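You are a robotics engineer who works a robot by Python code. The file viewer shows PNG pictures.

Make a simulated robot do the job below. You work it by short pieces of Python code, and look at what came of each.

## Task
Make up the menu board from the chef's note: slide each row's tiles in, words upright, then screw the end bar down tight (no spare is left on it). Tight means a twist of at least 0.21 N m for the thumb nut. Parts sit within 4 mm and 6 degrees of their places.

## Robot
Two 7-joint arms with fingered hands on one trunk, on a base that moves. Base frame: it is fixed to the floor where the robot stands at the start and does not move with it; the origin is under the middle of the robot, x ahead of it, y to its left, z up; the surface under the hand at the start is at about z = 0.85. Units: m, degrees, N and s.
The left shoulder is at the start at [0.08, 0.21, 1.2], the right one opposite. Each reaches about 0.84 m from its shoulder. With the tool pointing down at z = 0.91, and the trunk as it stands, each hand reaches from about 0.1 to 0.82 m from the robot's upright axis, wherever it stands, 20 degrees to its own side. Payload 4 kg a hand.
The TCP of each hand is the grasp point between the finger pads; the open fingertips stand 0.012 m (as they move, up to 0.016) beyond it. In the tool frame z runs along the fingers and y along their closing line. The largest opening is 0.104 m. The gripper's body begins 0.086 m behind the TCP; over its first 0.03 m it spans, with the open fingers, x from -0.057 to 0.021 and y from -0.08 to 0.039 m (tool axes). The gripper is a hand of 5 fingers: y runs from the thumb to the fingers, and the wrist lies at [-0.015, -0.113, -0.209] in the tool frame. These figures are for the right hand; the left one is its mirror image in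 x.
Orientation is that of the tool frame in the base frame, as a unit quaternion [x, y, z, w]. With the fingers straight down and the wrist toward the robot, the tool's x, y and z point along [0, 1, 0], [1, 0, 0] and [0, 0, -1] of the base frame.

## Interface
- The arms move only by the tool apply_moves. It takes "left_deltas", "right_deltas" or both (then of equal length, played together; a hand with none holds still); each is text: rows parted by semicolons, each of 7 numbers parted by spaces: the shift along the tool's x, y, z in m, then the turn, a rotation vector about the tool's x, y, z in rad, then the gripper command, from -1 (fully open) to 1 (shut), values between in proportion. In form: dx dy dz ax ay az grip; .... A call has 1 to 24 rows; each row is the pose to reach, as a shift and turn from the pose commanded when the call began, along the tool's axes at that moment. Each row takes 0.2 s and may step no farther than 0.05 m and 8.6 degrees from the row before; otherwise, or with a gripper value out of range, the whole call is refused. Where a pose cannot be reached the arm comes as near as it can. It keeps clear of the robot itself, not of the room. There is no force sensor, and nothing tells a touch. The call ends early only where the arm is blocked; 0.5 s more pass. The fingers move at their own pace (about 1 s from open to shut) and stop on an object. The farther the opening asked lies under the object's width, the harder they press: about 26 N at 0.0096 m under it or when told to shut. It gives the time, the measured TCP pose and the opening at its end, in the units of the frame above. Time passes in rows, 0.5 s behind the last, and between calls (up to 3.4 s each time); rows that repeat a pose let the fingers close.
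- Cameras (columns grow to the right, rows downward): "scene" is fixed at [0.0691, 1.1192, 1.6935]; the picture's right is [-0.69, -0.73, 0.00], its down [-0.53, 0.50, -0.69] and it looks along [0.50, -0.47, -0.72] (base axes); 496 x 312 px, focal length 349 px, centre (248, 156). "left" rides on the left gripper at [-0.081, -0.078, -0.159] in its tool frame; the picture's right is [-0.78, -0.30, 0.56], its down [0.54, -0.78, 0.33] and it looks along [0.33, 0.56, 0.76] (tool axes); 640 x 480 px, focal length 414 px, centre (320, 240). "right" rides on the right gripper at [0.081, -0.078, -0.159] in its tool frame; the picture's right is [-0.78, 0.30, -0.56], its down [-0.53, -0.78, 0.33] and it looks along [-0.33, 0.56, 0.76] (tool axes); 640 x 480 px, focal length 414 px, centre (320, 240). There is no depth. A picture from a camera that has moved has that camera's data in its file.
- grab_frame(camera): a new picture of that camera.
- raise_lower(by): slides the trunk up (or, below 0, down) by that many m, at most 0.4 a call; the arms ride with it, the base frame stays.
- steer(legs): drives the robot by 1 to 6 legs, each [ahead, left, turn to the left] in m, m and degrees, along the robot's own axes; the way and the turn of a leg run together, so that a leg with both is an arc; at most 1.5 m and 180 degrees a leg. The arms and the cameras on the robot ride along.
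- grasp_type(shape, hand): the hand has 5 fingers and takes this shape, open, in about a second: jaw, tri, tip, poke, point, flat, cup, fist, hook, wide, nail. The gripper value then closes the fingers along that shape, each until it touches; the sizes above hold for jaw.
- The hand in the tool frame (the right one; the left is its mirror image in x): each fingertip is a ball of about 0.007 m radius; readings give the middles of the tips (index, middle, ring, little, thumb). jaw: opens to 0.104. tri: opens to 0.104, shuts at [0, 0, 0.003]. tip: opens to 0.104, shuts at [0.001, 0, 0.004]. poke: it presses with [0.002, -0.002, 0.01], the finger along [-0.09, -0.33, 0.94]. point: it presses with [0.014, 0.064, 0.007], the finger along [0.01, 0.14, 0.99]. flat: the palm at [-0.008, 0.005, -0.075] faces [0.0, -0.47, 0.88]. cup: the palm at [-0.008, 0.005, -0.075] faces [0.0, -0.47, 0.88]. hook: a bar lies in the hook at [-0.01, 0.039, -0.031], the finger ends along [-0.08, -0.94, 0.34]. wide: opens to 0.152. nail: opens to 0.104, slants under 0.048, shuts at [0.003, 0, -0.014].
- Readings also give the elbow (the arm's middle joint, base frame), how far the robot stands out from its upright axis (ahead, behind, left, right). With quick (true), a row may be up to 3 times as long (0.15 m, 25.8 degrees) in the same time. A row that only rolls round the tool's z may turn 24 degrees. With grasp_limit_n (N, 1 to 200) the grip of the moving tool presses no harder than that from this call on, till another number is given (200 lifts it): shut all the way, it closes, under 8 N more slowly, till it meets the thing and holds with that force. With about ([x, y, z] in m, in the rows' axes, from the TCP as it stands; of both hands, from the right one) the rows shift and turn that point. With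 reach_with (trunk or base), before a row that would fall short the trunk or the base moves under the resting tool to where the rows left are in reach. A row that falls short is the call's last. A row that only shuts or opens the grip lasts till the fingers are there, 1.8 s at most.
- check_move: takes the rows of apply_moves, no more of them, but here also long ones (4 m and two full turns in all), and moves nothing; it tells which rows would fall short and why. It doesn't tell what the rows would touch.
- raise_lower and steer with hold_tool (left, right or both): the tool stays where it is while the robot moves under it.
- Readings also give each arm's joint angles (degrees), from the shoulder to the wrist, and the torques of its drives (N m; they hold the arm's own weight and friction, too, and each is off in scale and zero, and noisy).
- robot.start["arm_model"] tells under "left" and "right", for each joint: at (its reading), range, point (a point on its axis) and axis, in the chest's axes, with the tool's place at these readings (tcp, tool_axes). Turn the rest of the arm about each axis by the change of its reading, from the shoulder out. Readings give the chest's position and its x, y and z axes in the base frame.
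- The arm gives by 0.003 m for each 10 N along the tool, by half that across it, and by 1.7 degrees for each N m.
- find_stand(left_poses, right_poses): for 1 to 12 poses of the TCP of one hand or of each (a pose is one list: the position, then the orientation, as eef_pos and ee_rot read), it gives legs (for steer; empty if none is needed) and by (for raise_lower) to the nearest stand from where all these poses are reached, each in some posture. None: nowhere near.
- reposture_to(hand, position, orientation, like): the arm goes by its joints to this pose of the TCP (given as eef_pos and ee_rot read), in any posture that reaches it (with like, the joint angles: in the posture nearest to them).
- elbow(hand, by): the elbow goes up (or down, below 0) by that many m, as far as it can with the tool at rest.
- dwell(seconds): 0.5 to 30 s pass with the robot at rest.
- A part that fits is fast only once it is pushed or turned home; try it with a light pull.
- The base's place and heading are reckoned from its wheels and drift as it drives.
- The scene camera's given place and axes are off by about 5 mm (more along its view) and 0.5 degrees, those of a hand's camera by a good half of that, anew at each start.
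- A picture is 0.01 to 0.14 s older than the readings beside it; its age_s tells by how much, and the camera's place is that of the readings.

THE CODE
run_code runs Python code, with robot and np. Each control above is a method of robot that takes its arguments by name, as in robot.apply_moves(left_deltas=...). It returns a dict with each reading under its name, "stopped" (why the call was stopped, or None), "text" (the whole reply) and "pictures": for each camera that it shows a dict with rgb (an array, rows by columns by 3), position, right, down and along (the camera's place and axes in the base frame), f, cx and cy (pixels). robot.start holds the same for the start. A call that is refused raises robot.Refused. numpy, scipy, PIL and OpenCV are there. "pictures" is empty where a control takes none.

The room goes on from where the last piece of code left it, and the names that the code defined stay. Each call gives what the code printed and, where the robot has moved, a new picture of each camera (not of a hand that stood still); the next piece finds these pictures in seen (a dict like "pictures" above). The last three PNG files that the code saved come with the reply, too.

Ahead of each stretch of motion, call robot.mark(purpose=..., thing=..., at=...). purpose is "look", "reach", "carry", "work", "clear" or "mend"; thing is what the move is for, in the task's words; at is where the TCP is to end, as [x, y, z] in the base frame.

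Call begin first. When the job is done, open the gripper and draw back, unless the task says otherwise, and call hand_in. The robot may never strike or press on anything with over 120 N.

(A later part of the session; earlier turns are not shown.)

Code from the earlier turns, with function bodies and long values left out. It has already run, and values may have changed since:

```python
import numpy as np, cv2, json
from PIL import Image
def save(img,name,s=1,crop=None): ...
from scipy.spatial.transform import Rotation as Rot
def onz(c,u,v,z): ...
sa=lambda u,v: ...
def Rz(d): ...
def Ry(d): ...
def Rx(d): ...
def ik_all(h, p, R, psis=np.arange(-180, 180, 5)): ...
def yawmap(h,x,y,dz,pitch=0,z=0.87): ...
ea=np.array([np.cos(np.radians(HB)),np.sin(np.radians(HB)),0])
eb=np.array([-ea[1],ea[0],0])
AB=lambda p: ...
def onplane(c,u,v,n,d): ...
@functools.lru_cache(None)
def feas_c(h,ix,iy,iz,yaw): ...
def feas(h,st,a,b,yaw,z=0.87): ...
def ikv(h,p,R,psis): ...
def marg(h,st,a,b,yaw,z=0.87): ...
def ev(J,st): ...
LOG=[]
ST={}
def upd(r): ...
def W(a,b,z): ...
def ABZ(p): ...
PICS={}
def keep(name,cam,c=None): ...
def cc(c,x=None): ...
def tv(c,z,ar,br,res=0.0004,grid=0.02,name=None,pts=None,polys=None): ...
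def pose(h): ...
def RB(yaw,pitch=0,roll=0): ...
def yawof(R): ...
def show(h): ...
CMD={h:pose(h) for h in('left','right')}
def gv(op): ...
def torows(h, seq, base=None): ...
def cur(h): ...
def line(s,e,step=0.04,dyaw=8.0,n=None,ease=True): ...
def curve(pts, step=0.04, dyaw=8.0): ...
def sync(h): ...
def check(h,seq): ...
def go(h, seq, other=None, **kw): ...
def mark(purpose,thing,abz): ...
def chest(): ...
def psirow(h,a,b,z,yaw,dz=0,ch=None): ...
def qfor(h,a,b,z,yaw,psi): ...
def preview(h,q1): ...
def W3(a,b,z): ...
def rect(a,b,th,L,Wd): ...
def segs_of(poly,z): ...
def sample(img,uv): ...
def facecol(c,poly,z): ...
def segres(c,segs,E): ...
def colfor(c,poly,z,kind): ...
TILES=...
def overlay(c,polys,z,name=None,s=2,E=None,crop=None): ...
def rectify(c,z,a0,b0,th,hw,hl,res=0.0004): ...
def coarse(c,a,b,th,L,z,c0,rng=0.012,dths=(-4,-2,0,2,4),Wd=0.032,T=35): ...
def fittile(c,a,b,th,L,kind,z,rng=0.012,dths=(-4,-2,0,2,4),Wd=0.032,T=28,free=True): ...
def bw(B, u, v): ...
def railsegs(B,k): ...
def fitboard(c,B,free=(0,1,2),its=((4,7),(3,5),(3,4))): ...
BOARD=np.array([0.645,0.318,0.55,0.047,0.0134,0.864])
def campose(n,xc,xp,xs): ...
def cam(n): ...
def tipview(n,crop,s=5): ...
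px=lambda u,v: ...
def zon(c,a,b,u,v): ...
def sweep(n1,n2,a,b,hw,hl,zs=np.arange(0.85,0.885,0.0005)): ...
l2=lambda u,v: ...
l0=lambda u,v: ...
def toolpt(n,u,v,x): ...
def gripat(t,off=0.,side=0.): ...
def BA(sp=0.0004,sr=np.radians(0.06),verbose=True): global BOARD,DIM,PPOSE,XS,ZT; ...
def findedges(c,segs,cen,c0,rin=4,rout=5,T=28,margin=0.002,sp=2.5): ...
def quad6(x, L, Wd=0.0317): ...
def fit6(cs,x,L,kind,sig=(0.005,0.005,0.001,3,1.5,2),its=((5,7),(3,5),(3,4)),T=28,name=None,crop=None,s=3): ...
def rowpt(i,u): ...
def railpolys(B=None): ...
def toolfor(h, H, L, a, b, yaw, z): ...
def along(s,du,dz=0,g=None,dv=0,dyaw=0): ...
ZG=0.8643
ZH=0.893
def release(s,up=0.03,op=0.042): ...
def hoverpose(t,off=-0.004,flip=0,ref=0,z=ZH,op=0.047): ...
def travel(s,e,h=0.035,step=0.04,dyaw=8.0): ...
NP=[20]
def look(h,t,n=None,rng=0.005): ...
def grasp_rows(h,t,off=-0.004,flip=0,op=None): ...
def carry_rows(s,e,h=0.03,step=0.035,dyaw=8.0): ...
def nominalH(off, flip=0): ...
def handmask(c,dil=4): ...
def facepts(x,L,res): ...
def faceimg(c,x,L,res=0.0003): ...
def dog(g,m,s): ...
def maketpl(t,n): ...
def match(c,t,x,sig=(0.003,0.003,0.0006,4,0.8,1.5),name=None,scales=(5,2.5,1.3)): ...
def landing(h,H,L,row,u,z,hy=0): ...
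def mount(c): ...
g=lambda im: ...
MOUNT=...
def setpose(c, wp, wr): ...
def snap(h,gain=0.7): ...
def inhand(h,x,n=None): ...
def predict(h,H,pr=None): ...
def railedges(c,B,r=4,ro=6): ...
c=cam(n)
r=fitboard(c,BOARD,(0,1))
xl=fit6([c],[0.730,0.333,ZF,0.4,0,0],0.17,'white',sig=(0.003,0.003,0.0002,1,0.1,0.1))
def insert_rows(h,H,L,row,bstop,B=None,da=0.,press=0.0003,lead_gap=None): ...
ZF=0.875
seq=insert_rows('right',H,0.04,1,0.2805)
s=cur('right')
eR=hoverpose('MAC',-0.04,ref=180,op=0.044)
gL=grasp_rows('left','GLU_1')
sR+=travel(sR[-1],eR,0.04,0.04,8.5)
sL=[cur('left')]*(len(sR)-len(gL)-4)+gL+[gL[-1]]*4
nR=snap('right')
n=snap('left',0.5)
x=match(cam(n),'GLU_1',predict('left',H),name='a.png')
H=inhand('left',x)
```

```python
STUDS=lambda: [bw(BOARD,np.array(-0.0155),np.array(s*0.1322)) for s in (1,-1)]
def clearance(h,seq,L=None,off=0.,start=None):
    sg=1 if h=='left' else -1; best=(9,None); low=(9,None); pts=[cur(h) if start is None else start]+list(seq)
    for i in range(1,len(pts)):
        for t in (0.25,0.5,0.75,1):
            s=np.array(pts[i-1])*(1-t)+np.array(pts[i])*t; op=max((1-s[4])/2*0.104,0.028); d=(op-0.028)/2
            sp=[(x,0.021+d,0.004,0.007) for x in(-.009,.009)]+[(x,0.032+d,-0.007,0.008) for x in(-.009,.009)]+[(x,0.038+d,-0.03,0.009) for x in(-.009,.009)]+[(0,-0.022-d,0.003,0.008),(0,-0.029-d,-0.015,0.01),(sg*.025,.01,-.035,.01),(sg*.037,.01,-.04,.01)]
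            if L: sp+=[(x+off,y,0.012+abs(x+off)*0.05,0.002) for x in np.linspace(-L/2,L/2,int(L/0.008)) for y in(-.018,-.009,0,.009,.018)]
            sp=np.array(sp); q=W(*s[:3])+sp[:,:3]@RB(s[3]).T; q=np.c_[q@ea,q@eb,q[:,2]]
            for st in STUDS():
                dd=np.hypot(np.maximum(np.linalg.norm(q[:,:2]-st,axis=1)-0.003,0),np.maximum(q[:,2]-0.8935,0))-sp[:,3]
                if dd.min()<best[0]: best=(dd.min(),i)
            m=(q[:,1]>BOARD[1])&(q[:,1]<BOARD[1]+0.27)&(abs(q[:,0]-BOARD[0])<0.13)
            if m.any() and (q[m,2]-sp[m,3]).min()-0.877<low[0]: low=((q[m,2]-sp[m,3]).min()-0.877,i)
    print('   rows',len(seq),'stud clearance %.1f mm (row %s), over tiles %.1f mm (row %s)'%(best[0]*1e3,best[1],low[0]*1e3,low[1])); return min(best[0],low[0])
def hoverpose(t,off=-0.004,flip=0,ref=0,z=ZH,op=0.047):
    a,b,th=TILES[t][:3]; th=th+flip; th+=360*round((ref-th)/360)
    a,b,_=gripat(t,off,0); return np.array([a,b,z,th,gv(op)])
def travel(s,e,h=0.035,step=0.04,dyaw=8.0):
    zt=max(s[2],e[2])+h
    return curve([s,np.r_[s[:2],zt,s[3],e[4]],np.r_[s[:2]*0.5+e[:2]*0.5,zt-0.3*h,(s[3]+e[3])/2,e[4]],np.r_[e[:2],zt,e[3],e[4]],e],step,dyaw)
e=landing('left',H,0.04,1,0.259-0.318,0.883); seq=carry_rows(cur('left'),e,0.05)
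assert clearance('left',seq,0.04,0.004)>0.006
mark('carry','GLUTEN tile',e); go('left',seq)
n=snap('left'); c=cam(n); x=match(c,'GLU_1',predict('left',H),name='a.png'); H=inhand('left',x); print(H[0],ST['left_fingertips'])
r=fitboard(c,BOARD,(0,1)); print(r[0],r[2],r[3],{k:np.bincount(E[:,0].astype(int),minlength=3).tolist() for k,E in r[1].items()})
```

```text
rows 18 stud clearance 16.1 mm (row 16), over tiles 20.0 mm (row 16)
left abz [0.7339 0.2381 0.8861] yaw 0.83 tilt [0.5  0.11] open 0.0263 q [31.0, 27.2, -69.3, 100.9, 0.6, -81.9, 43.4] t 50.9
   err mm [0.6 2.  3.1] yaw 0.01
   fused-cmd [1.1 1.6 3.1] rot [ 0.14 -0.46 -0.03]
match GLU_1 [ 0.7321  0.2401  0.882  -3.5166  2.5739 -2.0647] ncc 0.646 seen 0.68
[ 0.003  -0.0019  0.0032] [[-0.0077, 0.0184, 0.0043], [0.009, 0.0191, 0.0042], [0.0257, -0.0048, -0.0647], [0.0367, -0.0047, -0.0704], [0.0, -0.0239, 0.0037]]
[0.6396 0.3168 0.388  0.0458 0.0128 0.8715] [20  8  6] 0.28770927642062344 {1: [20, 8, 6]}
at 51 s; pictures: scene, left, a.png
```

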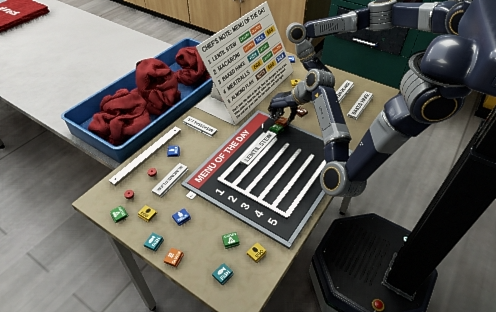

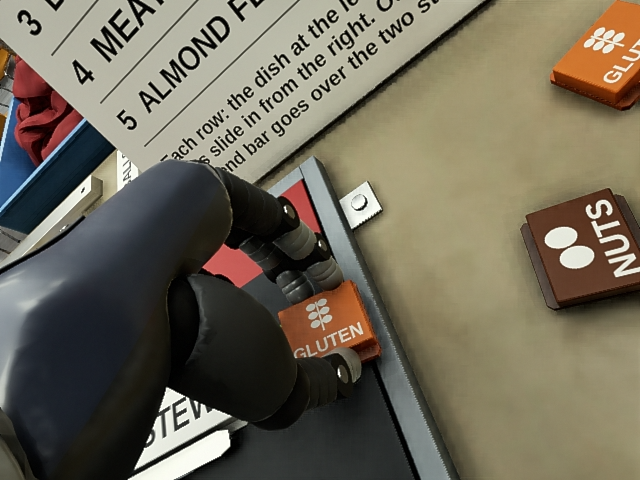

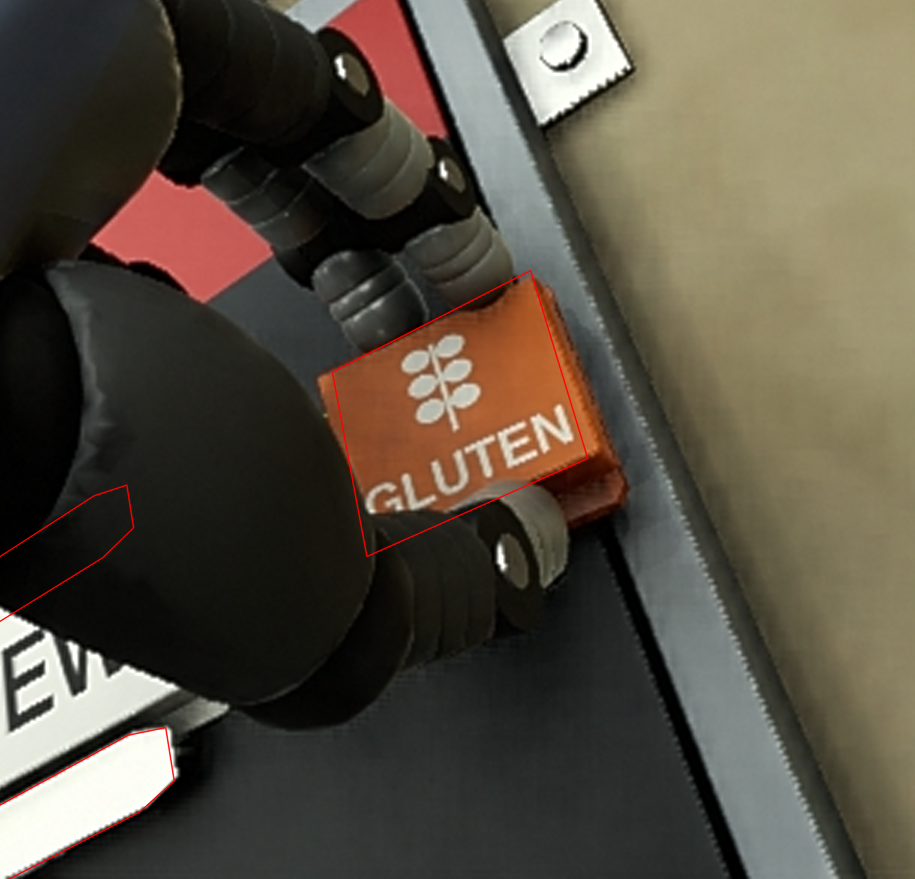

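```python
print(ST['left_joint torques'],LOG[-2][1]['left_joint torques'])
for p0 in (5,12):
    x=match(c,'GLU_1',[0.7315,0.2405,0.884,-3,p0,-2],sig=(0.003,0.003,0.002,4,10,5),name='a.png')
sc=np.mean([robot.grab_frame(camera='scene')['pictures']['scene']['rgb'] for _ in range(6)],0).astype(np.uint8)
save(np.hstack([sc[100:150,245:305],PICS and seen['scene']['rgb'][100:150,245:305]]),'b.png',12)
save((255*(c['rgb']/255.)**0.55).astype(np.uint8),'c.png',5,(180,250,400,470))
```

```text
[-0.4, 5.64, 2.22, 1.35, -0.18, 0.42, 0.01] [0.04, 11.37, 3.89, 2.52, 0.39, 0.8, -0.11]
match GLU_1 [ 0.7318  0.2393  0.8829  0.2356 14.7209 -4.345 ] ncc 0.913 seen 0.68
match GLU_1 [ 0.7318  0.2394  0.8828  0.2521 14.8413 -4.209 ] ncc 0.914 seen 0.68
at 51 s; pictures: a.png, b.png, c.png
```

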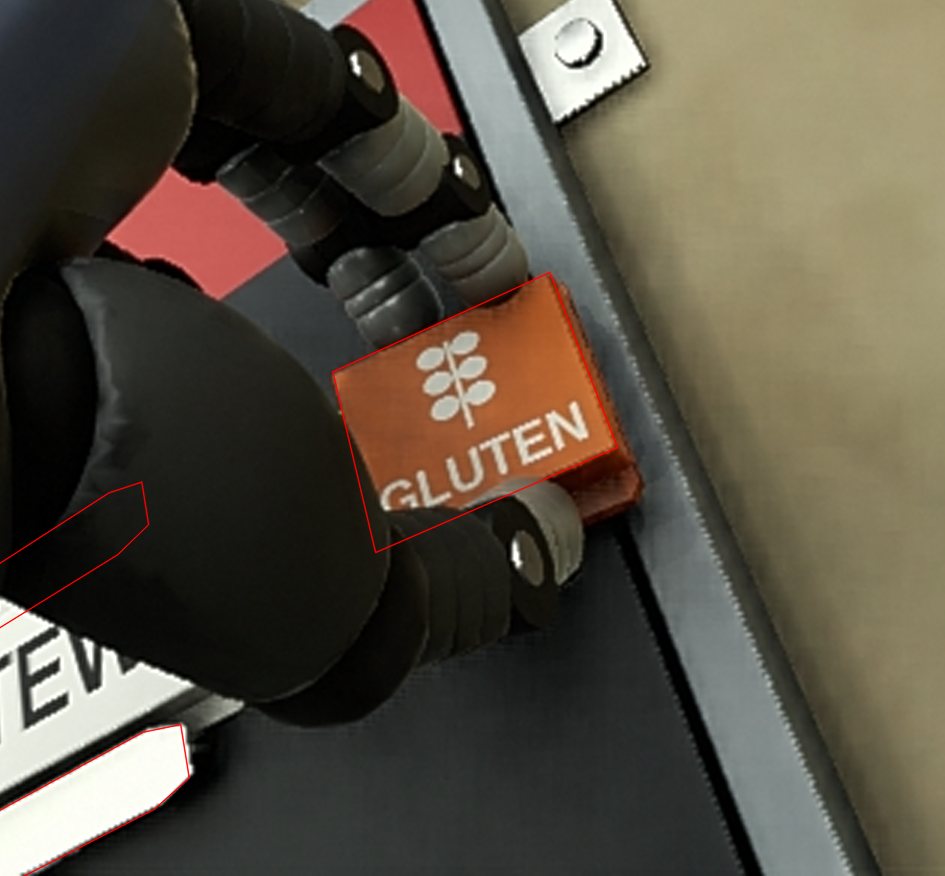

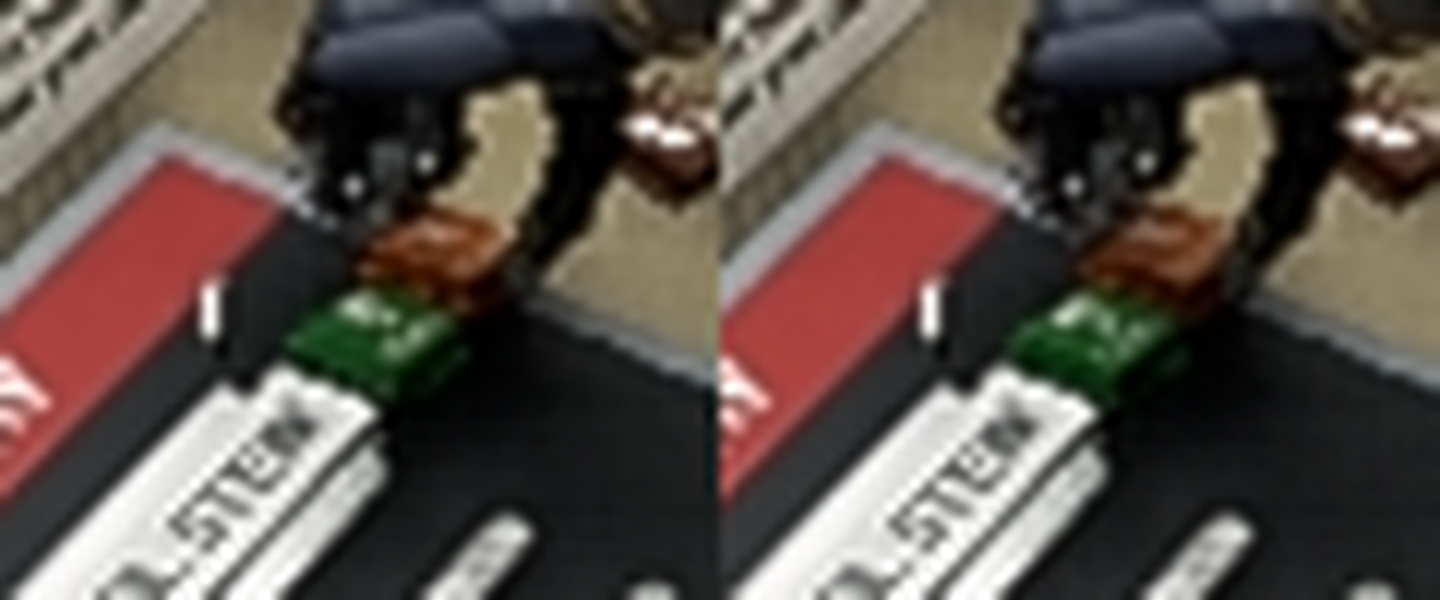

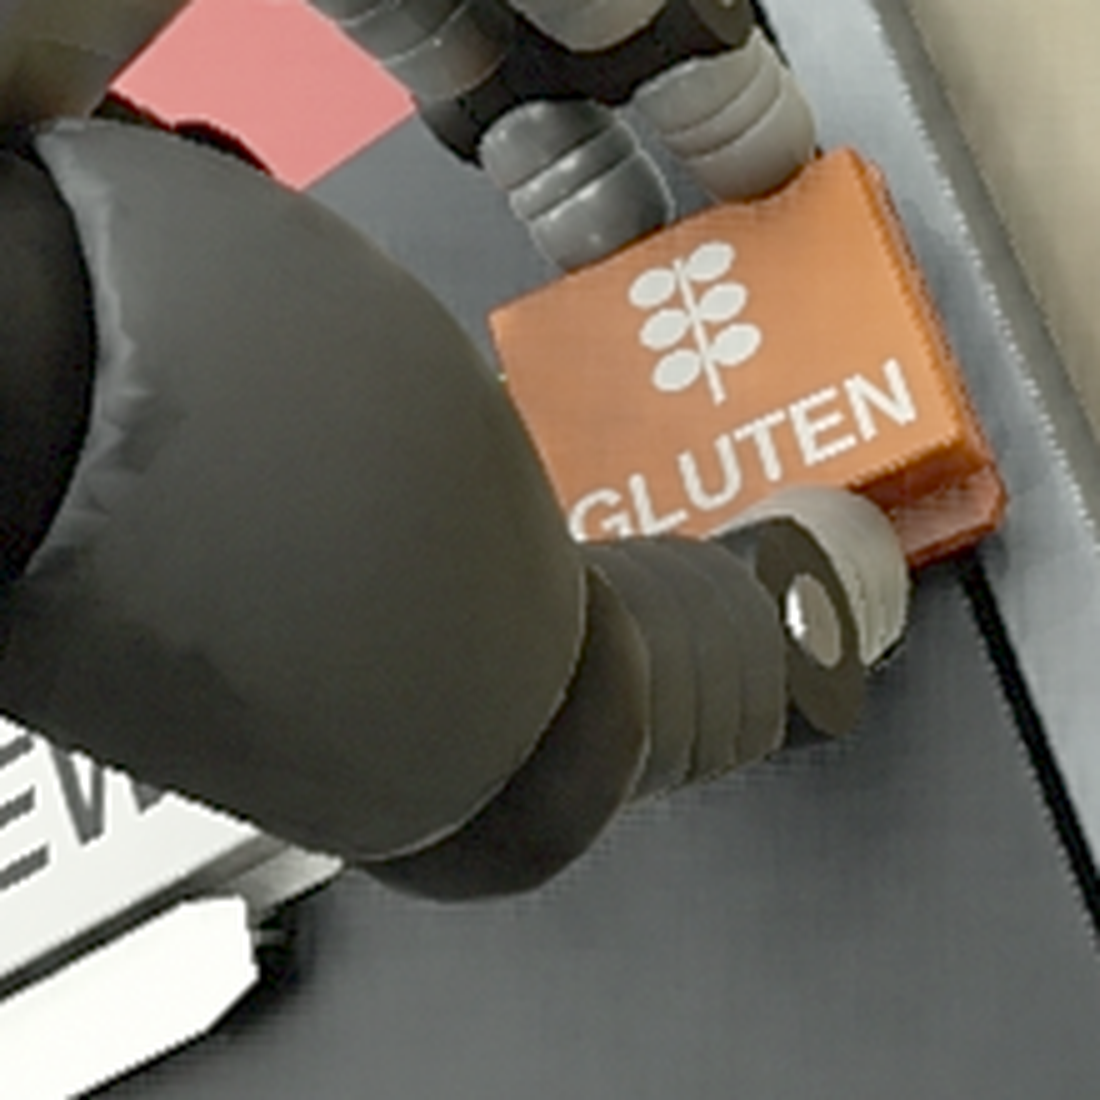

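```python
s=cur('left'); print(s); H=inhand('left',x)
mark('mend','GLUTEN tile',along(s,-0.010,0.004))
go('left',[along(s,0,0.005),along(s,-0.005,0.006),along(s,-0.010,0.004)])
n=snap('left'); c=cam(n); x=match(c,'GLU_1',predict('left',H),sig=(0.003,0.003,0.0015,4,10,5)); H=inhand('left',x); print(H[0],ST['left_fingertips'])
im=overlay(c,[quad6(x,0.0395),quad6(np.array([0.7315,0.2845,ZF,0,0,0]),0.0395)]+railpolys(),0,None,5,None,(160,250,400,470)); Image.fromarray((255*(im/255.)**0.6).astype(np.uint8)).save('a.png')
sc=robot.grab_frame(camera='scene')['pictures']['scene']; save(sc['rgb'][100:170,235:305],'b.png',14)
```

```text
[0.7341 0.2372 0.8852 0.8101 1.    ]
left abz [0.7327 0.227  0.8879] yaw 0.84 tilt [-0.39  0.12] open 0.0262 q [27.7, 28.7, -68.0, 100.1, 1.4, -83.6, 45.1] t 52.9
   err mm [-1.4 -0.1 -1.3] yaw 0.03
   fused-cmd [-1.  -0.2 -1.7] rot [-0.01  0.44 -0.  ]
match GLU_1 [ 0.7315  0.2296  0.8852 -0.3828 14.8993 -5.9957] ncc 0.882 seen 0.68
[ 0.0026 -0.0019  0.0028] [[-0.0077, 0.0184, 0.0043], [0.009, 0.0191, 0.0042], [0.0257, -0.0048, -0.0647], [0.0367, -0.0047, -0.0704], [0.0, -0.0239, 0.0037]]
at 53 s; pictures: scene, left, a.png, b.png
```

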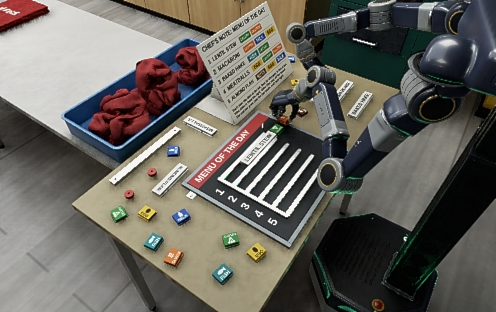

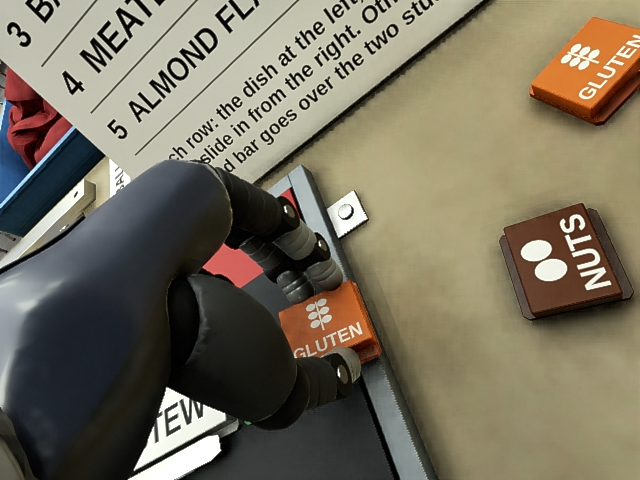

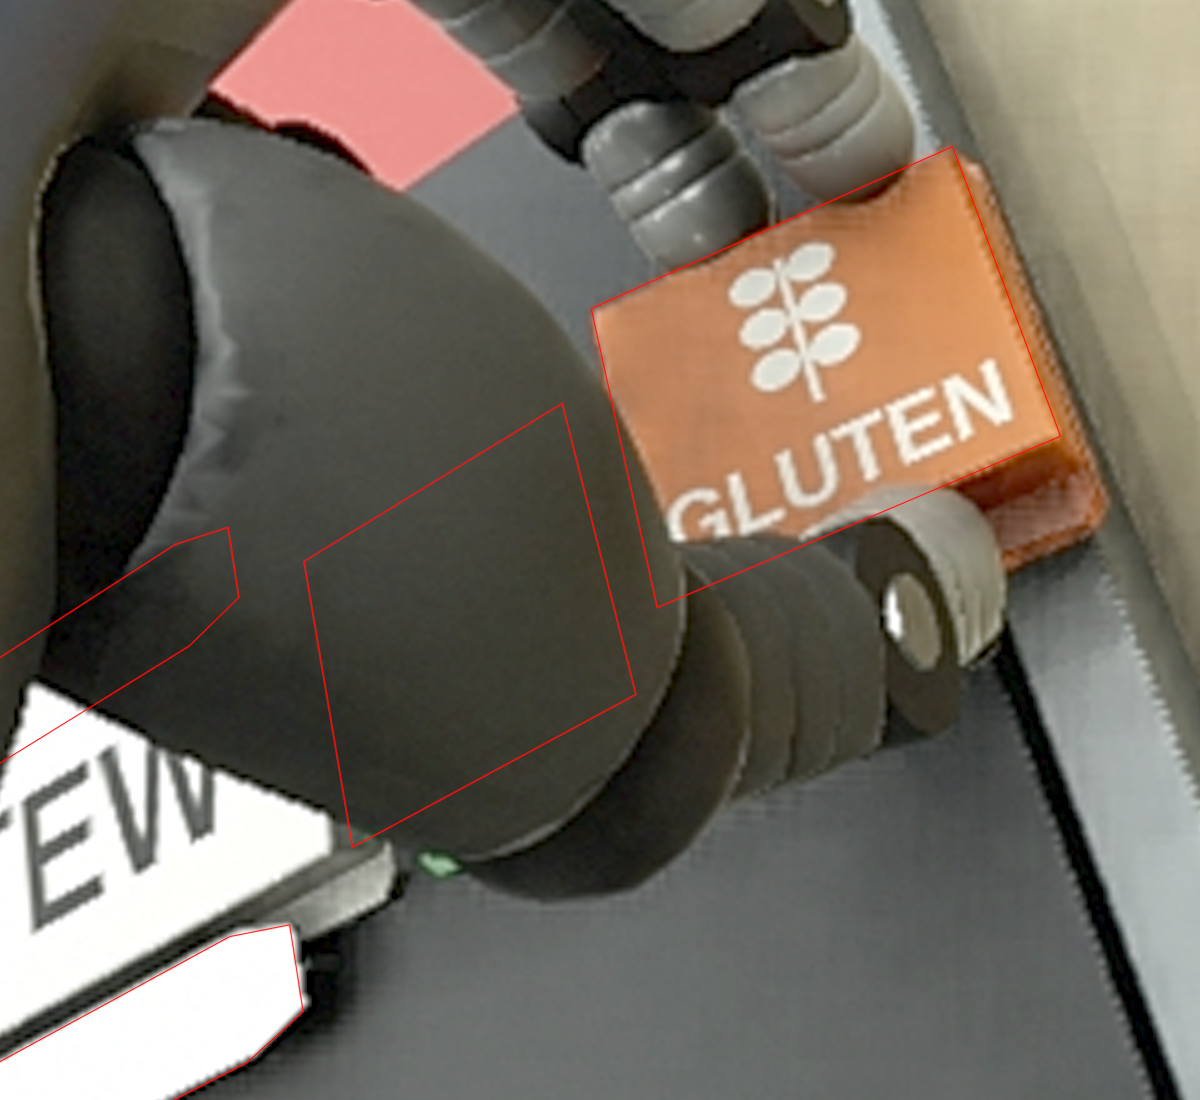

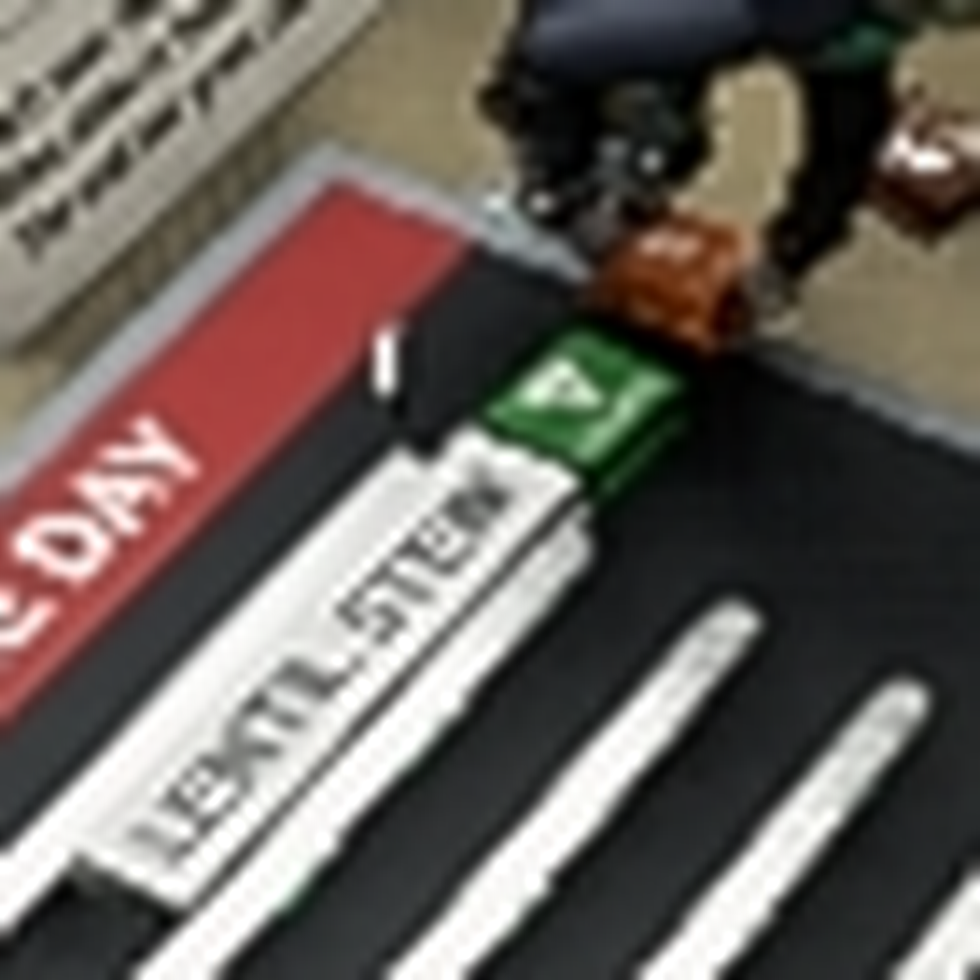

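```python
print('celery flange corner',ABZ(onz(c,160+440/5,250+876/5,0.8665)),'lentil',ABZ(onz(c,160+385/5,250+897/5,0.8665)),'lentil top corner',ABZ(onz(c,160+332/5,250+850/5,ZF)))
s=cur('left'); e=along(s,0.003,0.8775-s[2],dv=0.0003); print(e)
mark('mend','GLUTEN tile',e)
go('left',[np.r_[e[:2],z,e[3:]] for z in (0.885,0.8815,0.879,0.8775)])
n=snap('left',0.3); c=cam(n); x=predict('left',H); x[4:]=[2,-1]; x=match(c,'GLU_1',x,sig=(0.003,0.003,0.001,4,8,4),name='a.png'); H=inhand('left',x); print(H[0],ST['left_fingertips'],ST['left_joint torques'])
r=fitboard(c,BOARD,(0,1)); print(r[0],r[2],r[3])
```

```text
celery flange corner [0.7114 0.3008 0.8665] lentil [0.7121 0.3088 0.8665] lentil top corner [0.7164 0.3071 0.875 ]
[0.7337 0.23   0.8775 0.8075 1.    ]
left abz [0.7335 0.2294 0.879 ] yaw 0.76 tilt [ 0.11 -0.5 ] open 0.0263 q [29.6, 26.8, -68.8, 99.6, 0.3, -81.2, 44.2] t 53.9
   err mm [-0.3 -0.7  1.5] yaw -0.04
   fused-cmd [-0.1 -0.5  1.7] rot [-0.43 -0.18  0.01]
match GLU_1 [ 0.7317  0.233   0.8749  0.0965 10.2743 -3.9913] ncc 0.899 seen 0.67
[ 0.0031 -0.0019  0.0031] [[-0.0077, 0.0184, 0.0043], [0.009, 0.0191, 0.0042], [0.0257, -0.0048, -0.0647], [0.0367, -0.0047, -0.0704], [0.0, -0.0239, 0.0037]] [0.45, 5.64, 2.04, 1.64, -0.36, 0.29, -0.18]
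[0.6395 0.3162 0.388  0.0458 0.0128 0.8715] [13  5  6] 0.2981258232651999
at 54 s; pictures: scene, left, a.png
```

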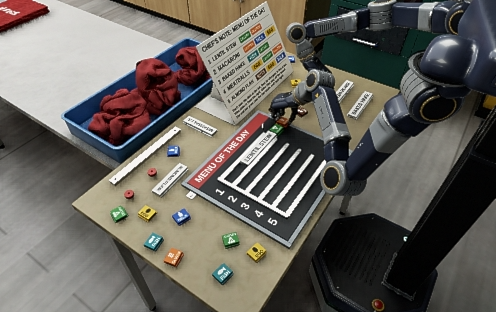

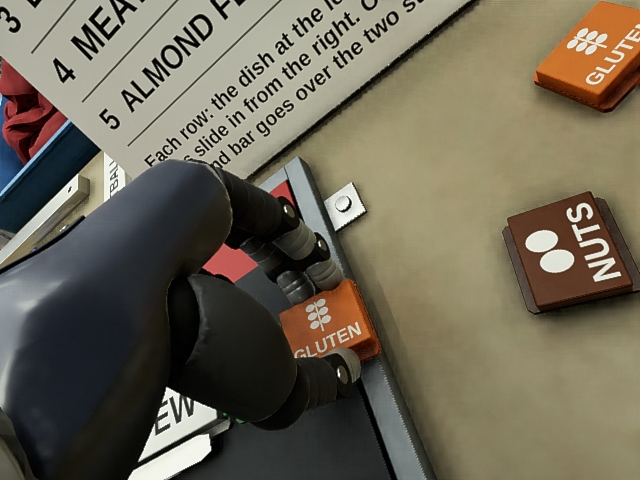

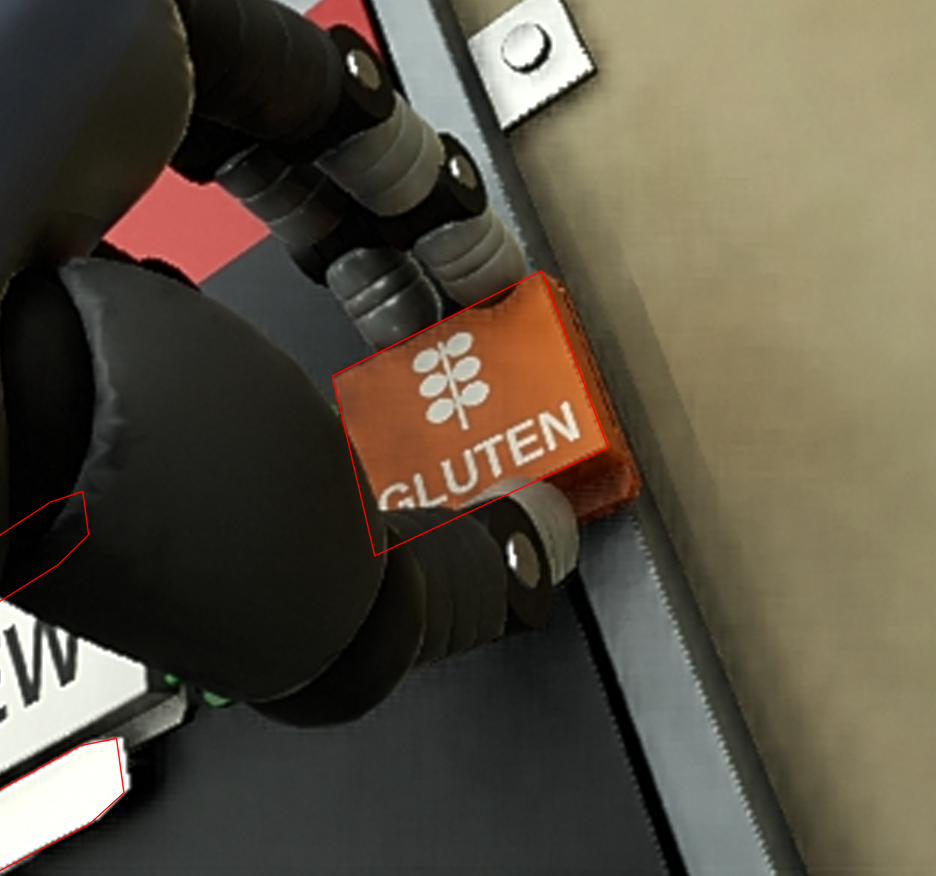

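```python
s=cur('left'); print(s); s[2]=0.8778; s[0]-=0.0012
mark('mend','GLUTEN tile',s)
go('left',[np.r_[s[:4],gv(0.038)],np.r_[s[:4],gv(0.038)],np.r_[s[:4],1.]])
n=snap('left',0.4); c=cam(n); x=predict('left',H); x[2]=ZF; x[4:]=[0,0]; x=match(c,'GLU_1',x,sig=(0.003,0.003,0.0006,4,5,3),name='a.png'); H=inhand('left',x); print(H[0],ST['left_fingertips'],ST['left_joint torques'])
r=fitboard(c,BOARD,(0,1)); print(r[0],r[2],r[3])
```

```text
[0.7337 0.2299 0.878  0.8101 1.    ]
left abz [0.7311 0.2311 0.8785] yaw 0.84 tilt [-0.07  0.09] open 0.0257 q [29.4, 26.6, -69.1, 99.7, -0.4, -81.5, 44.5] t 55.2
   err mm [-1.4  1.2  0.7] yaw 0.03
   fused-cmd [-1.   0.9  0.6] rot [0.09 0.05 0.07]
match GLU_1 [ 0.7305  0.2343  0.8749  0.7502  1.2952 -0.5142] ncc 0.978 seen 0.66
[ 0.0041 -0.0015  0.0031] [[-0.009, 0.0189, 0.0039], [0.0091, 0.0202, 0.0039], [0.0257, -0.0055, -0.062], [0.0358, -0.0077, -0.0685], [0.0004, -0.0229, 0.0033]] [-0.32, 5.94, 2.29, 1.79, -0.06, 0.51, -0.06]
[0.6404 0.3181 0.388  0.0458 0.0128 0.8715] [12  8  6] 0.2312171934376322
at 55 s; pictures: scene, a.png
```

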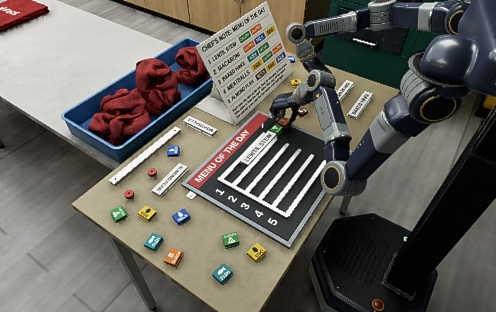

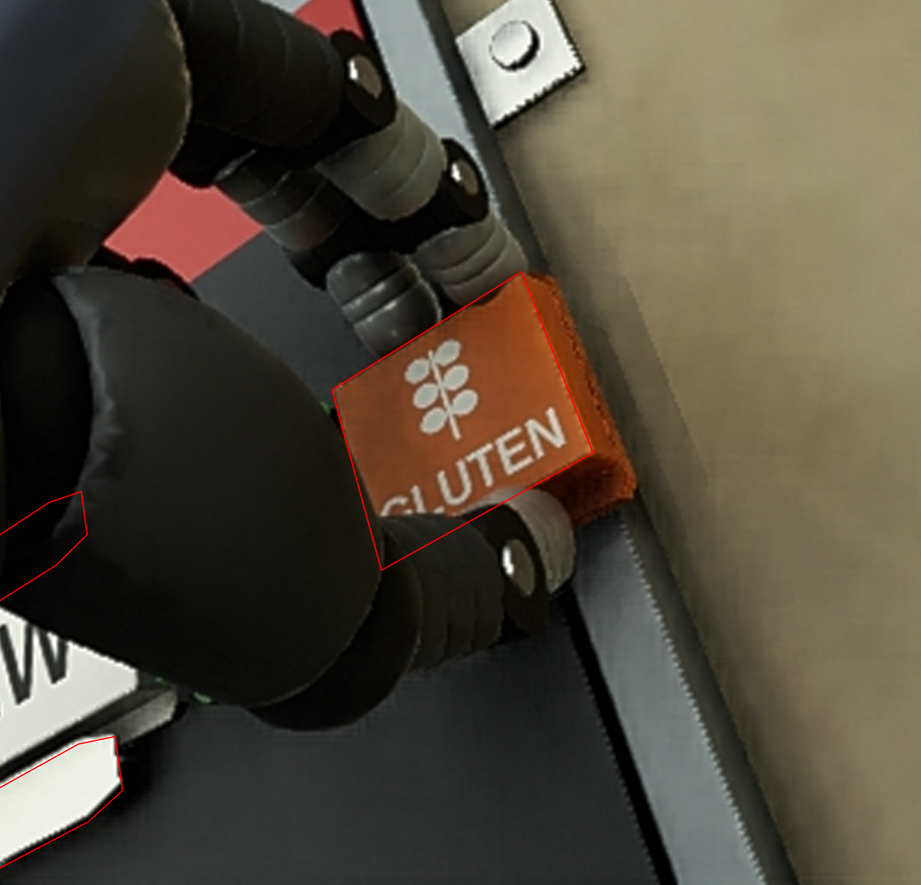

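```python
s=cur('left'); s1=along(s,0.003,0.0001,dv=0.0018); du=0.2803-s[1]
seq=[s1]+line(s1,along(s1,du-0.003),0.007)
mark('work','GLUTEN tile',seq[-1]); go('left',seq); print(ST['left_joint torques'])
n=snap('left',0.4); c=cam(n); x=match(c,'GLU_1',predict('left',H),sig=(0.003,0.003,0.0006,4,3,3),name='a.png'); H=inhand('left',x); print(H[0])
r=fitboard(c,BOARD,(0,1)); print(r[0],r[2],r[3])
sc=robot.grab_frame(camera='scene')['pictures']['scene']; save(sc['rgb'][100:190,215:305],'b.png',10)
```

```text
left abz [0.7346 0.2795 0.8774] yaw 0.84 tilt [0. 0.] open 0.0261 q [41.7, 23.1, -70.4, 102.6, 1.9, -78.4, 34.3] t 57.3
   err mm [ 1.  -0.8 -0.7] yaw -0.00
[0.52, 5.56, 2.72, 1.99, -0.54, 0.27, -0.19]
   fused-cmd [ 1.1 -1.  -0.7] rot [-0.01 -0.05 -0.04]
match GLU_1 [ 0.7325  0.2834  0.8747  1.7891  0.6874 -0.8549] ncc 0.984 seen 0.67
[ 0.0035 -0.0014  0.0031]
[0.6395 0.3177 0.388  0.0458 0.0128 0.8715] [26 24  0] 0.25198269399116324
at 57 s; pictures: scene, left, a.png, b.png
```

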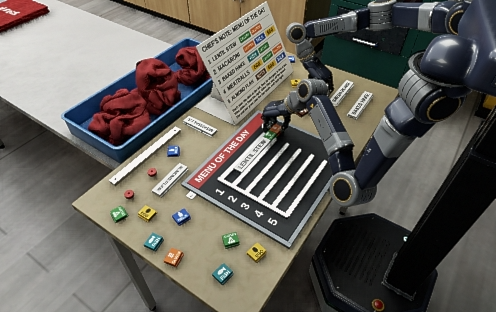

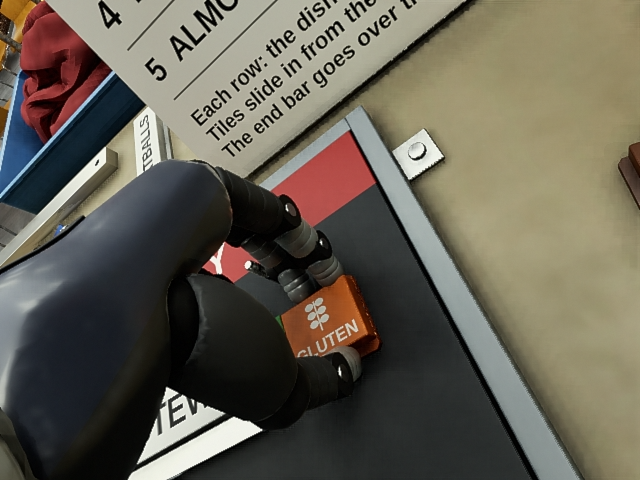

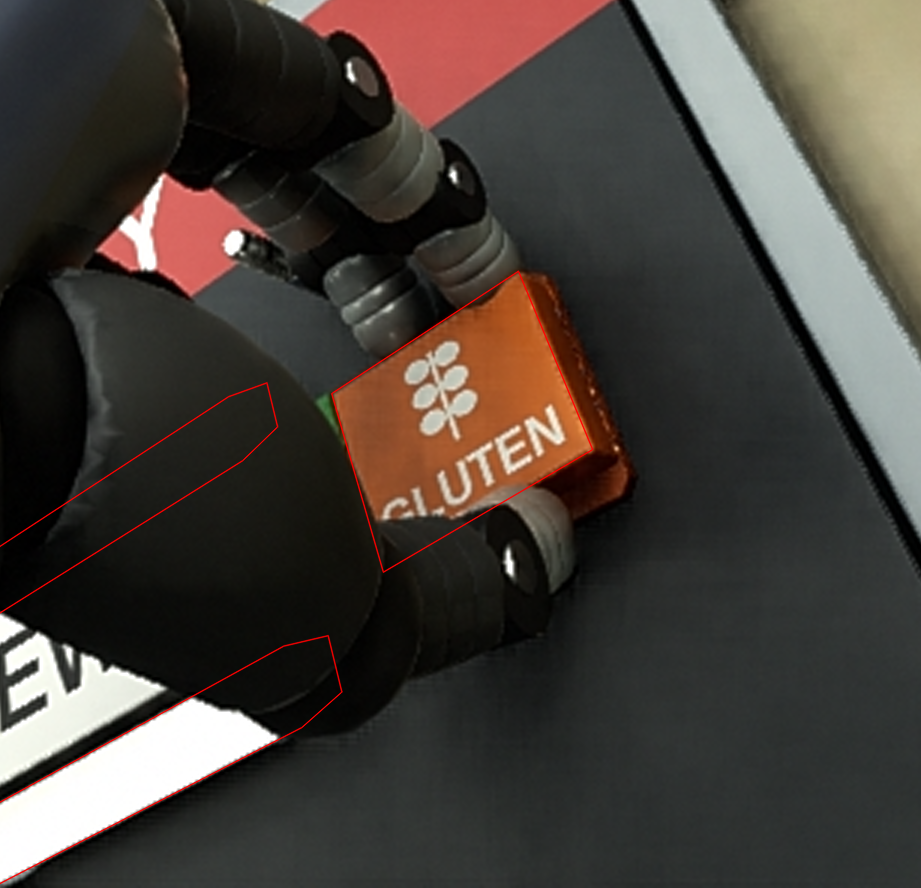

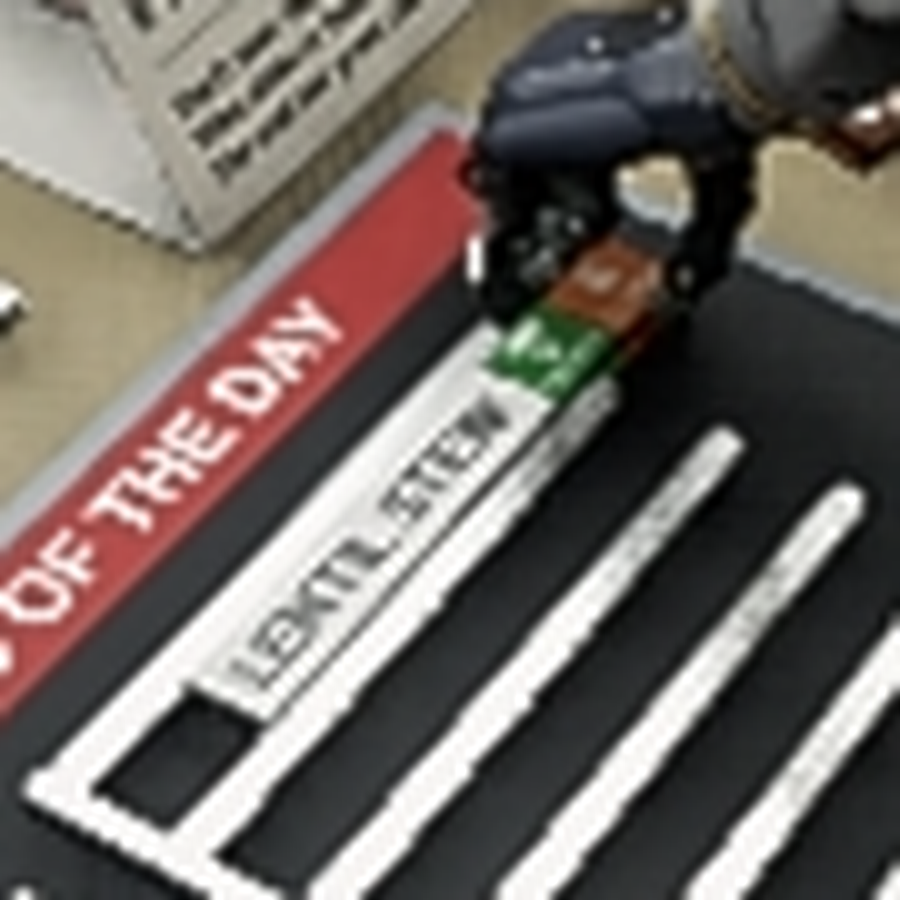

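```python
def push_rows(h,row,tail,over=0.004,da=0.):
    s=cur(h); hy=180*round(s[3]/180); flip=(hy%360!=0); g=gv(0.003); yaw=hy+BOARD[2]
    dv=(0.0085 if flip else -0.0085)+da; u0=tail-rowpt(row,0)[1]-0.016-0.007; u1=over-0.016
    P=lambda u,z,g:np.r_[bw(BOARD,np.array(u),np.array((3-row)*BOARD[3]+dv)),z,yaw,g]
    o=gv(0.041); top=0.892
    seq=[np.r_[s[:4],o],np.r_[s[:2],s[2]+0.008,s[3],o],along(np.r_[s[:2],top,s[3],o],-0.004)]
    b=P(u0,top,g); seq+=[0.5*(seq[-1]+b)+[0,0,0.001,0,0],P(u0-0.001,top-0.001,g),P(u0-0.001,0.884,g),P(u0,0.878,g),P(u0+0.004,0.877,g)]
    seq+=line(seq[-1],P(u1-0.004,0.877,g),0.009,ease=False)+[P(u1-0.001,0.877,g),P(u1,0.877,g)]
    return seq
seq=push_rows('left',1,x[1]-0.0198); clearance('left',seq[:3])
mark('work','row 1 tiles',seq[-1]); go('left',seq); print(ST['left_fingertips'],ST['left_joint torques'])
n=snap('left',0.0); c=cam(n); overlay(c,railpolys(),0,'a.png',4,None,(130,220,420,480))
sc=robot.grab_frame(camera='scene')['pictures']['scene']; save(sc['rgb'][100:190,215:305],'b.png',10)
```

```text
rows 3 stud clearance 2.6 mm (row 1), over tiles 9000.0 mm (row None)
left abz [0.7247 0.2891 0.8805] yaw -1.52 tilt [ 0.85 -1.08] open 0.0039 q [51.4, 19.3, -74.3, 106.2, 3.8, -75.7, 27.1] t 62.0
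   err mm [  1.9 -17.1   3.5] yaw -1.91
[[-0.008, 0.0076, 0.0037], [0.0048, 0.0223, 0.0081], [0.0244, -0.0059, -0.056], [0.0352, -0.0085, -0.0632], [-0.0002, -0.0099, 0.0025]] [9.15, 9.03, 10.26, -2.17, -5.18, -7.37, -1.05]
at 62 s; pictures: scene, left, a.png, b.png
```

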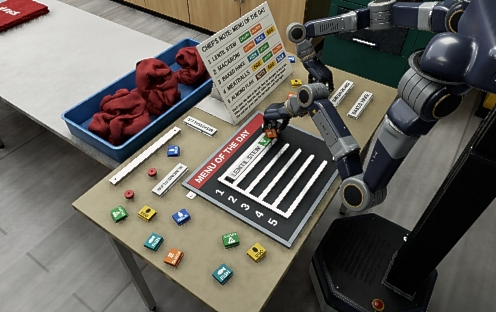

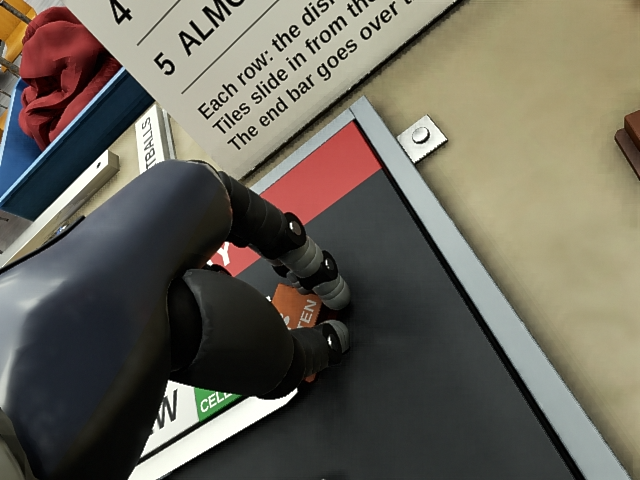

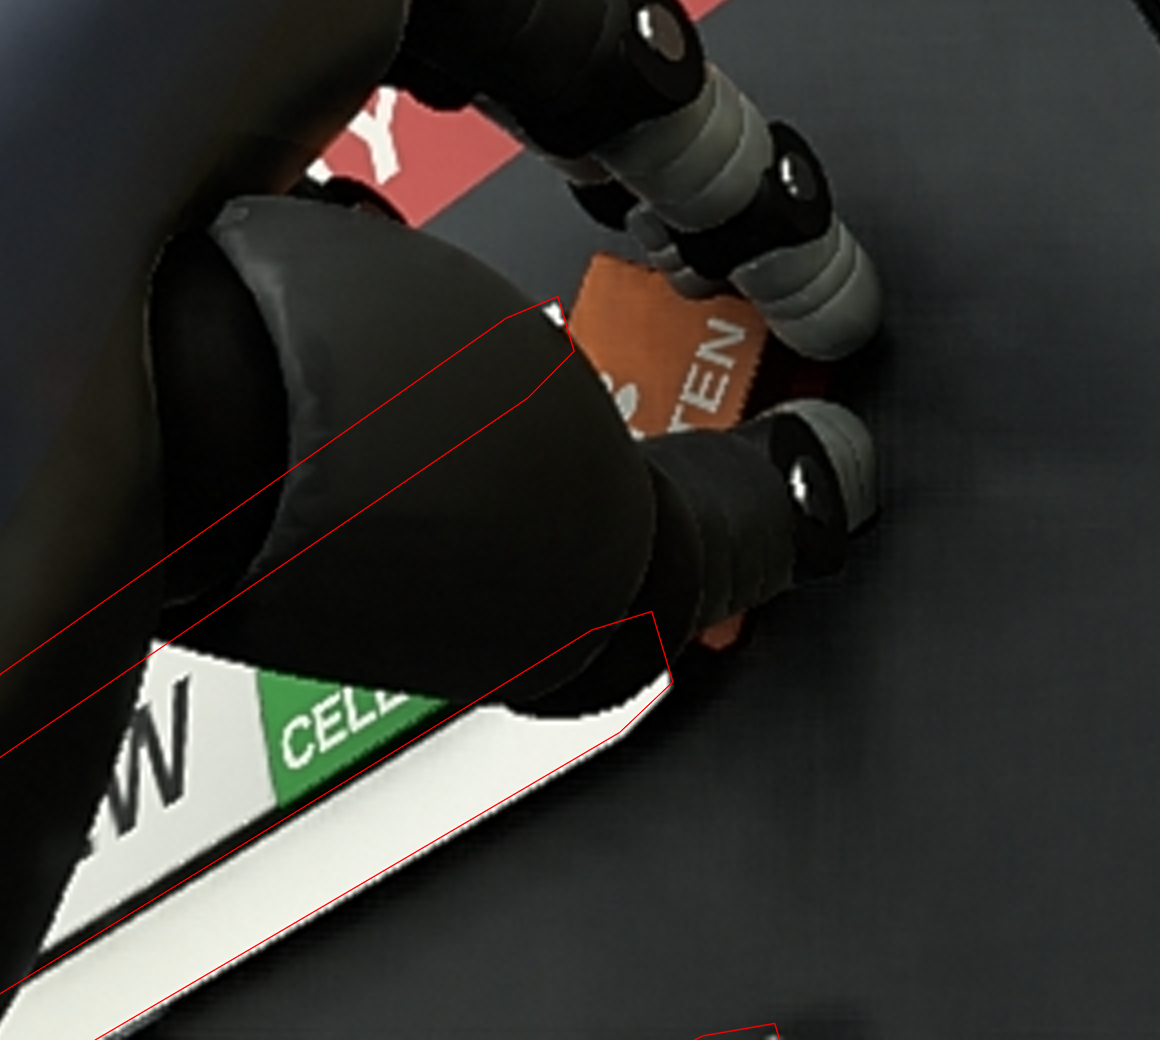

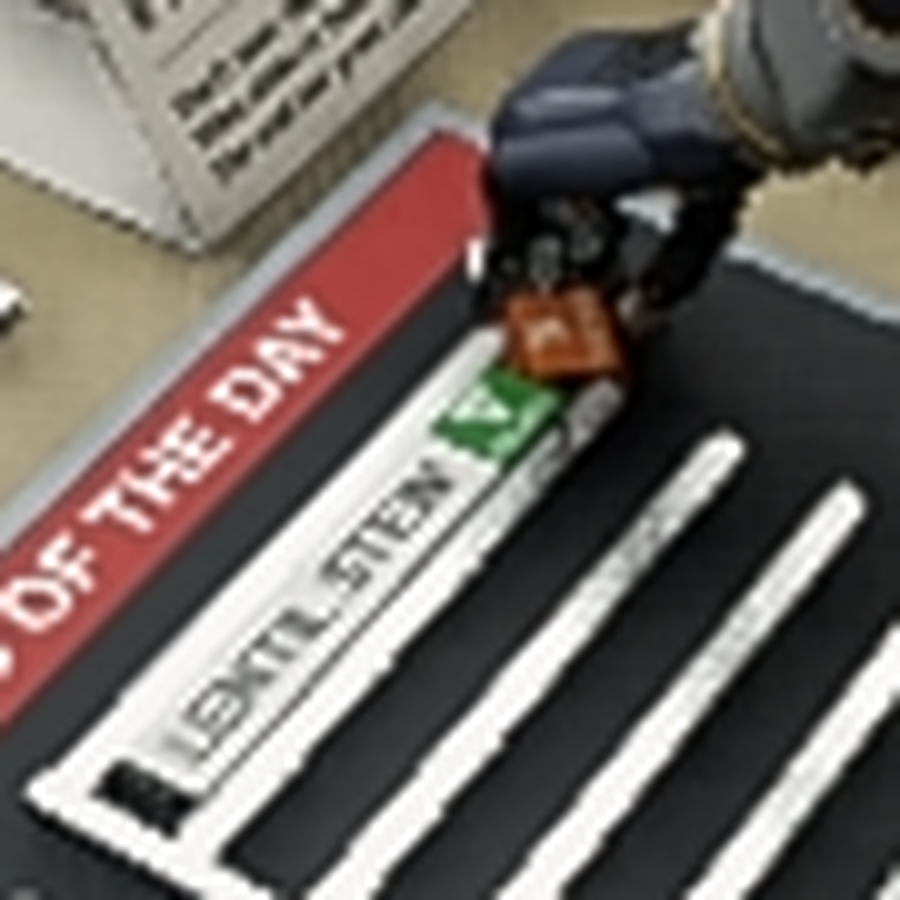

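```python
s=cur('left'); print(s, LOG[-1][1]['stopped'])
seq=[along(s,-0.010,0.001),along(s,-0.020,0.002),along(s,-0.032,0.003),along(s,-0.042,0.010,gv(0.02)),along(s,-0.044,0.022,gv(0.047))]
mark('mend','GLUTEN tile',seq[-1]); go('left',seq); print(ST['left_fingertips'],ST['left_joint torques'])
n=snap('left',0.7); c=cam(n); overlay(c,railpolys(),0,'a.png',4,None,(130,220,420,480))
sc=robot.grab_frame(camera='scene')['pictures']['scene']; save(sc['rgb'][100:190,215:305],'b.png',10)
```

```text
[0.7227 0.3062 0.877  0.388  0.9423] None
left abz [0.7223 0.2612 0.8984] yaw 0.51 tilt [-0.07  0.09] open 0.0381 q [37.3, 24.8, -69.9, 105.9, 1.7, -83.8, 37.8] t 63.5
   err mm [-0.7 -1.1 -0.6] yaw 0.13
[[-0.0085, 0.0298, 0.0043], [0.0103, 0.0272, 0.0036], [0.025, -0.0067, -0.0553], [0.0361, -0.0088, -0.0615], [0.0, -0.0303, 0.0026]] [-0.07, 7.05, 3.46, 2.79, -0.59, 0.8, -0.02]
   fused-cmd [-0.6 -1.3 -0.9] rot [0.05 0.07 0.11]
at 64 s; pictures: scene, left, a.png, b.png
```

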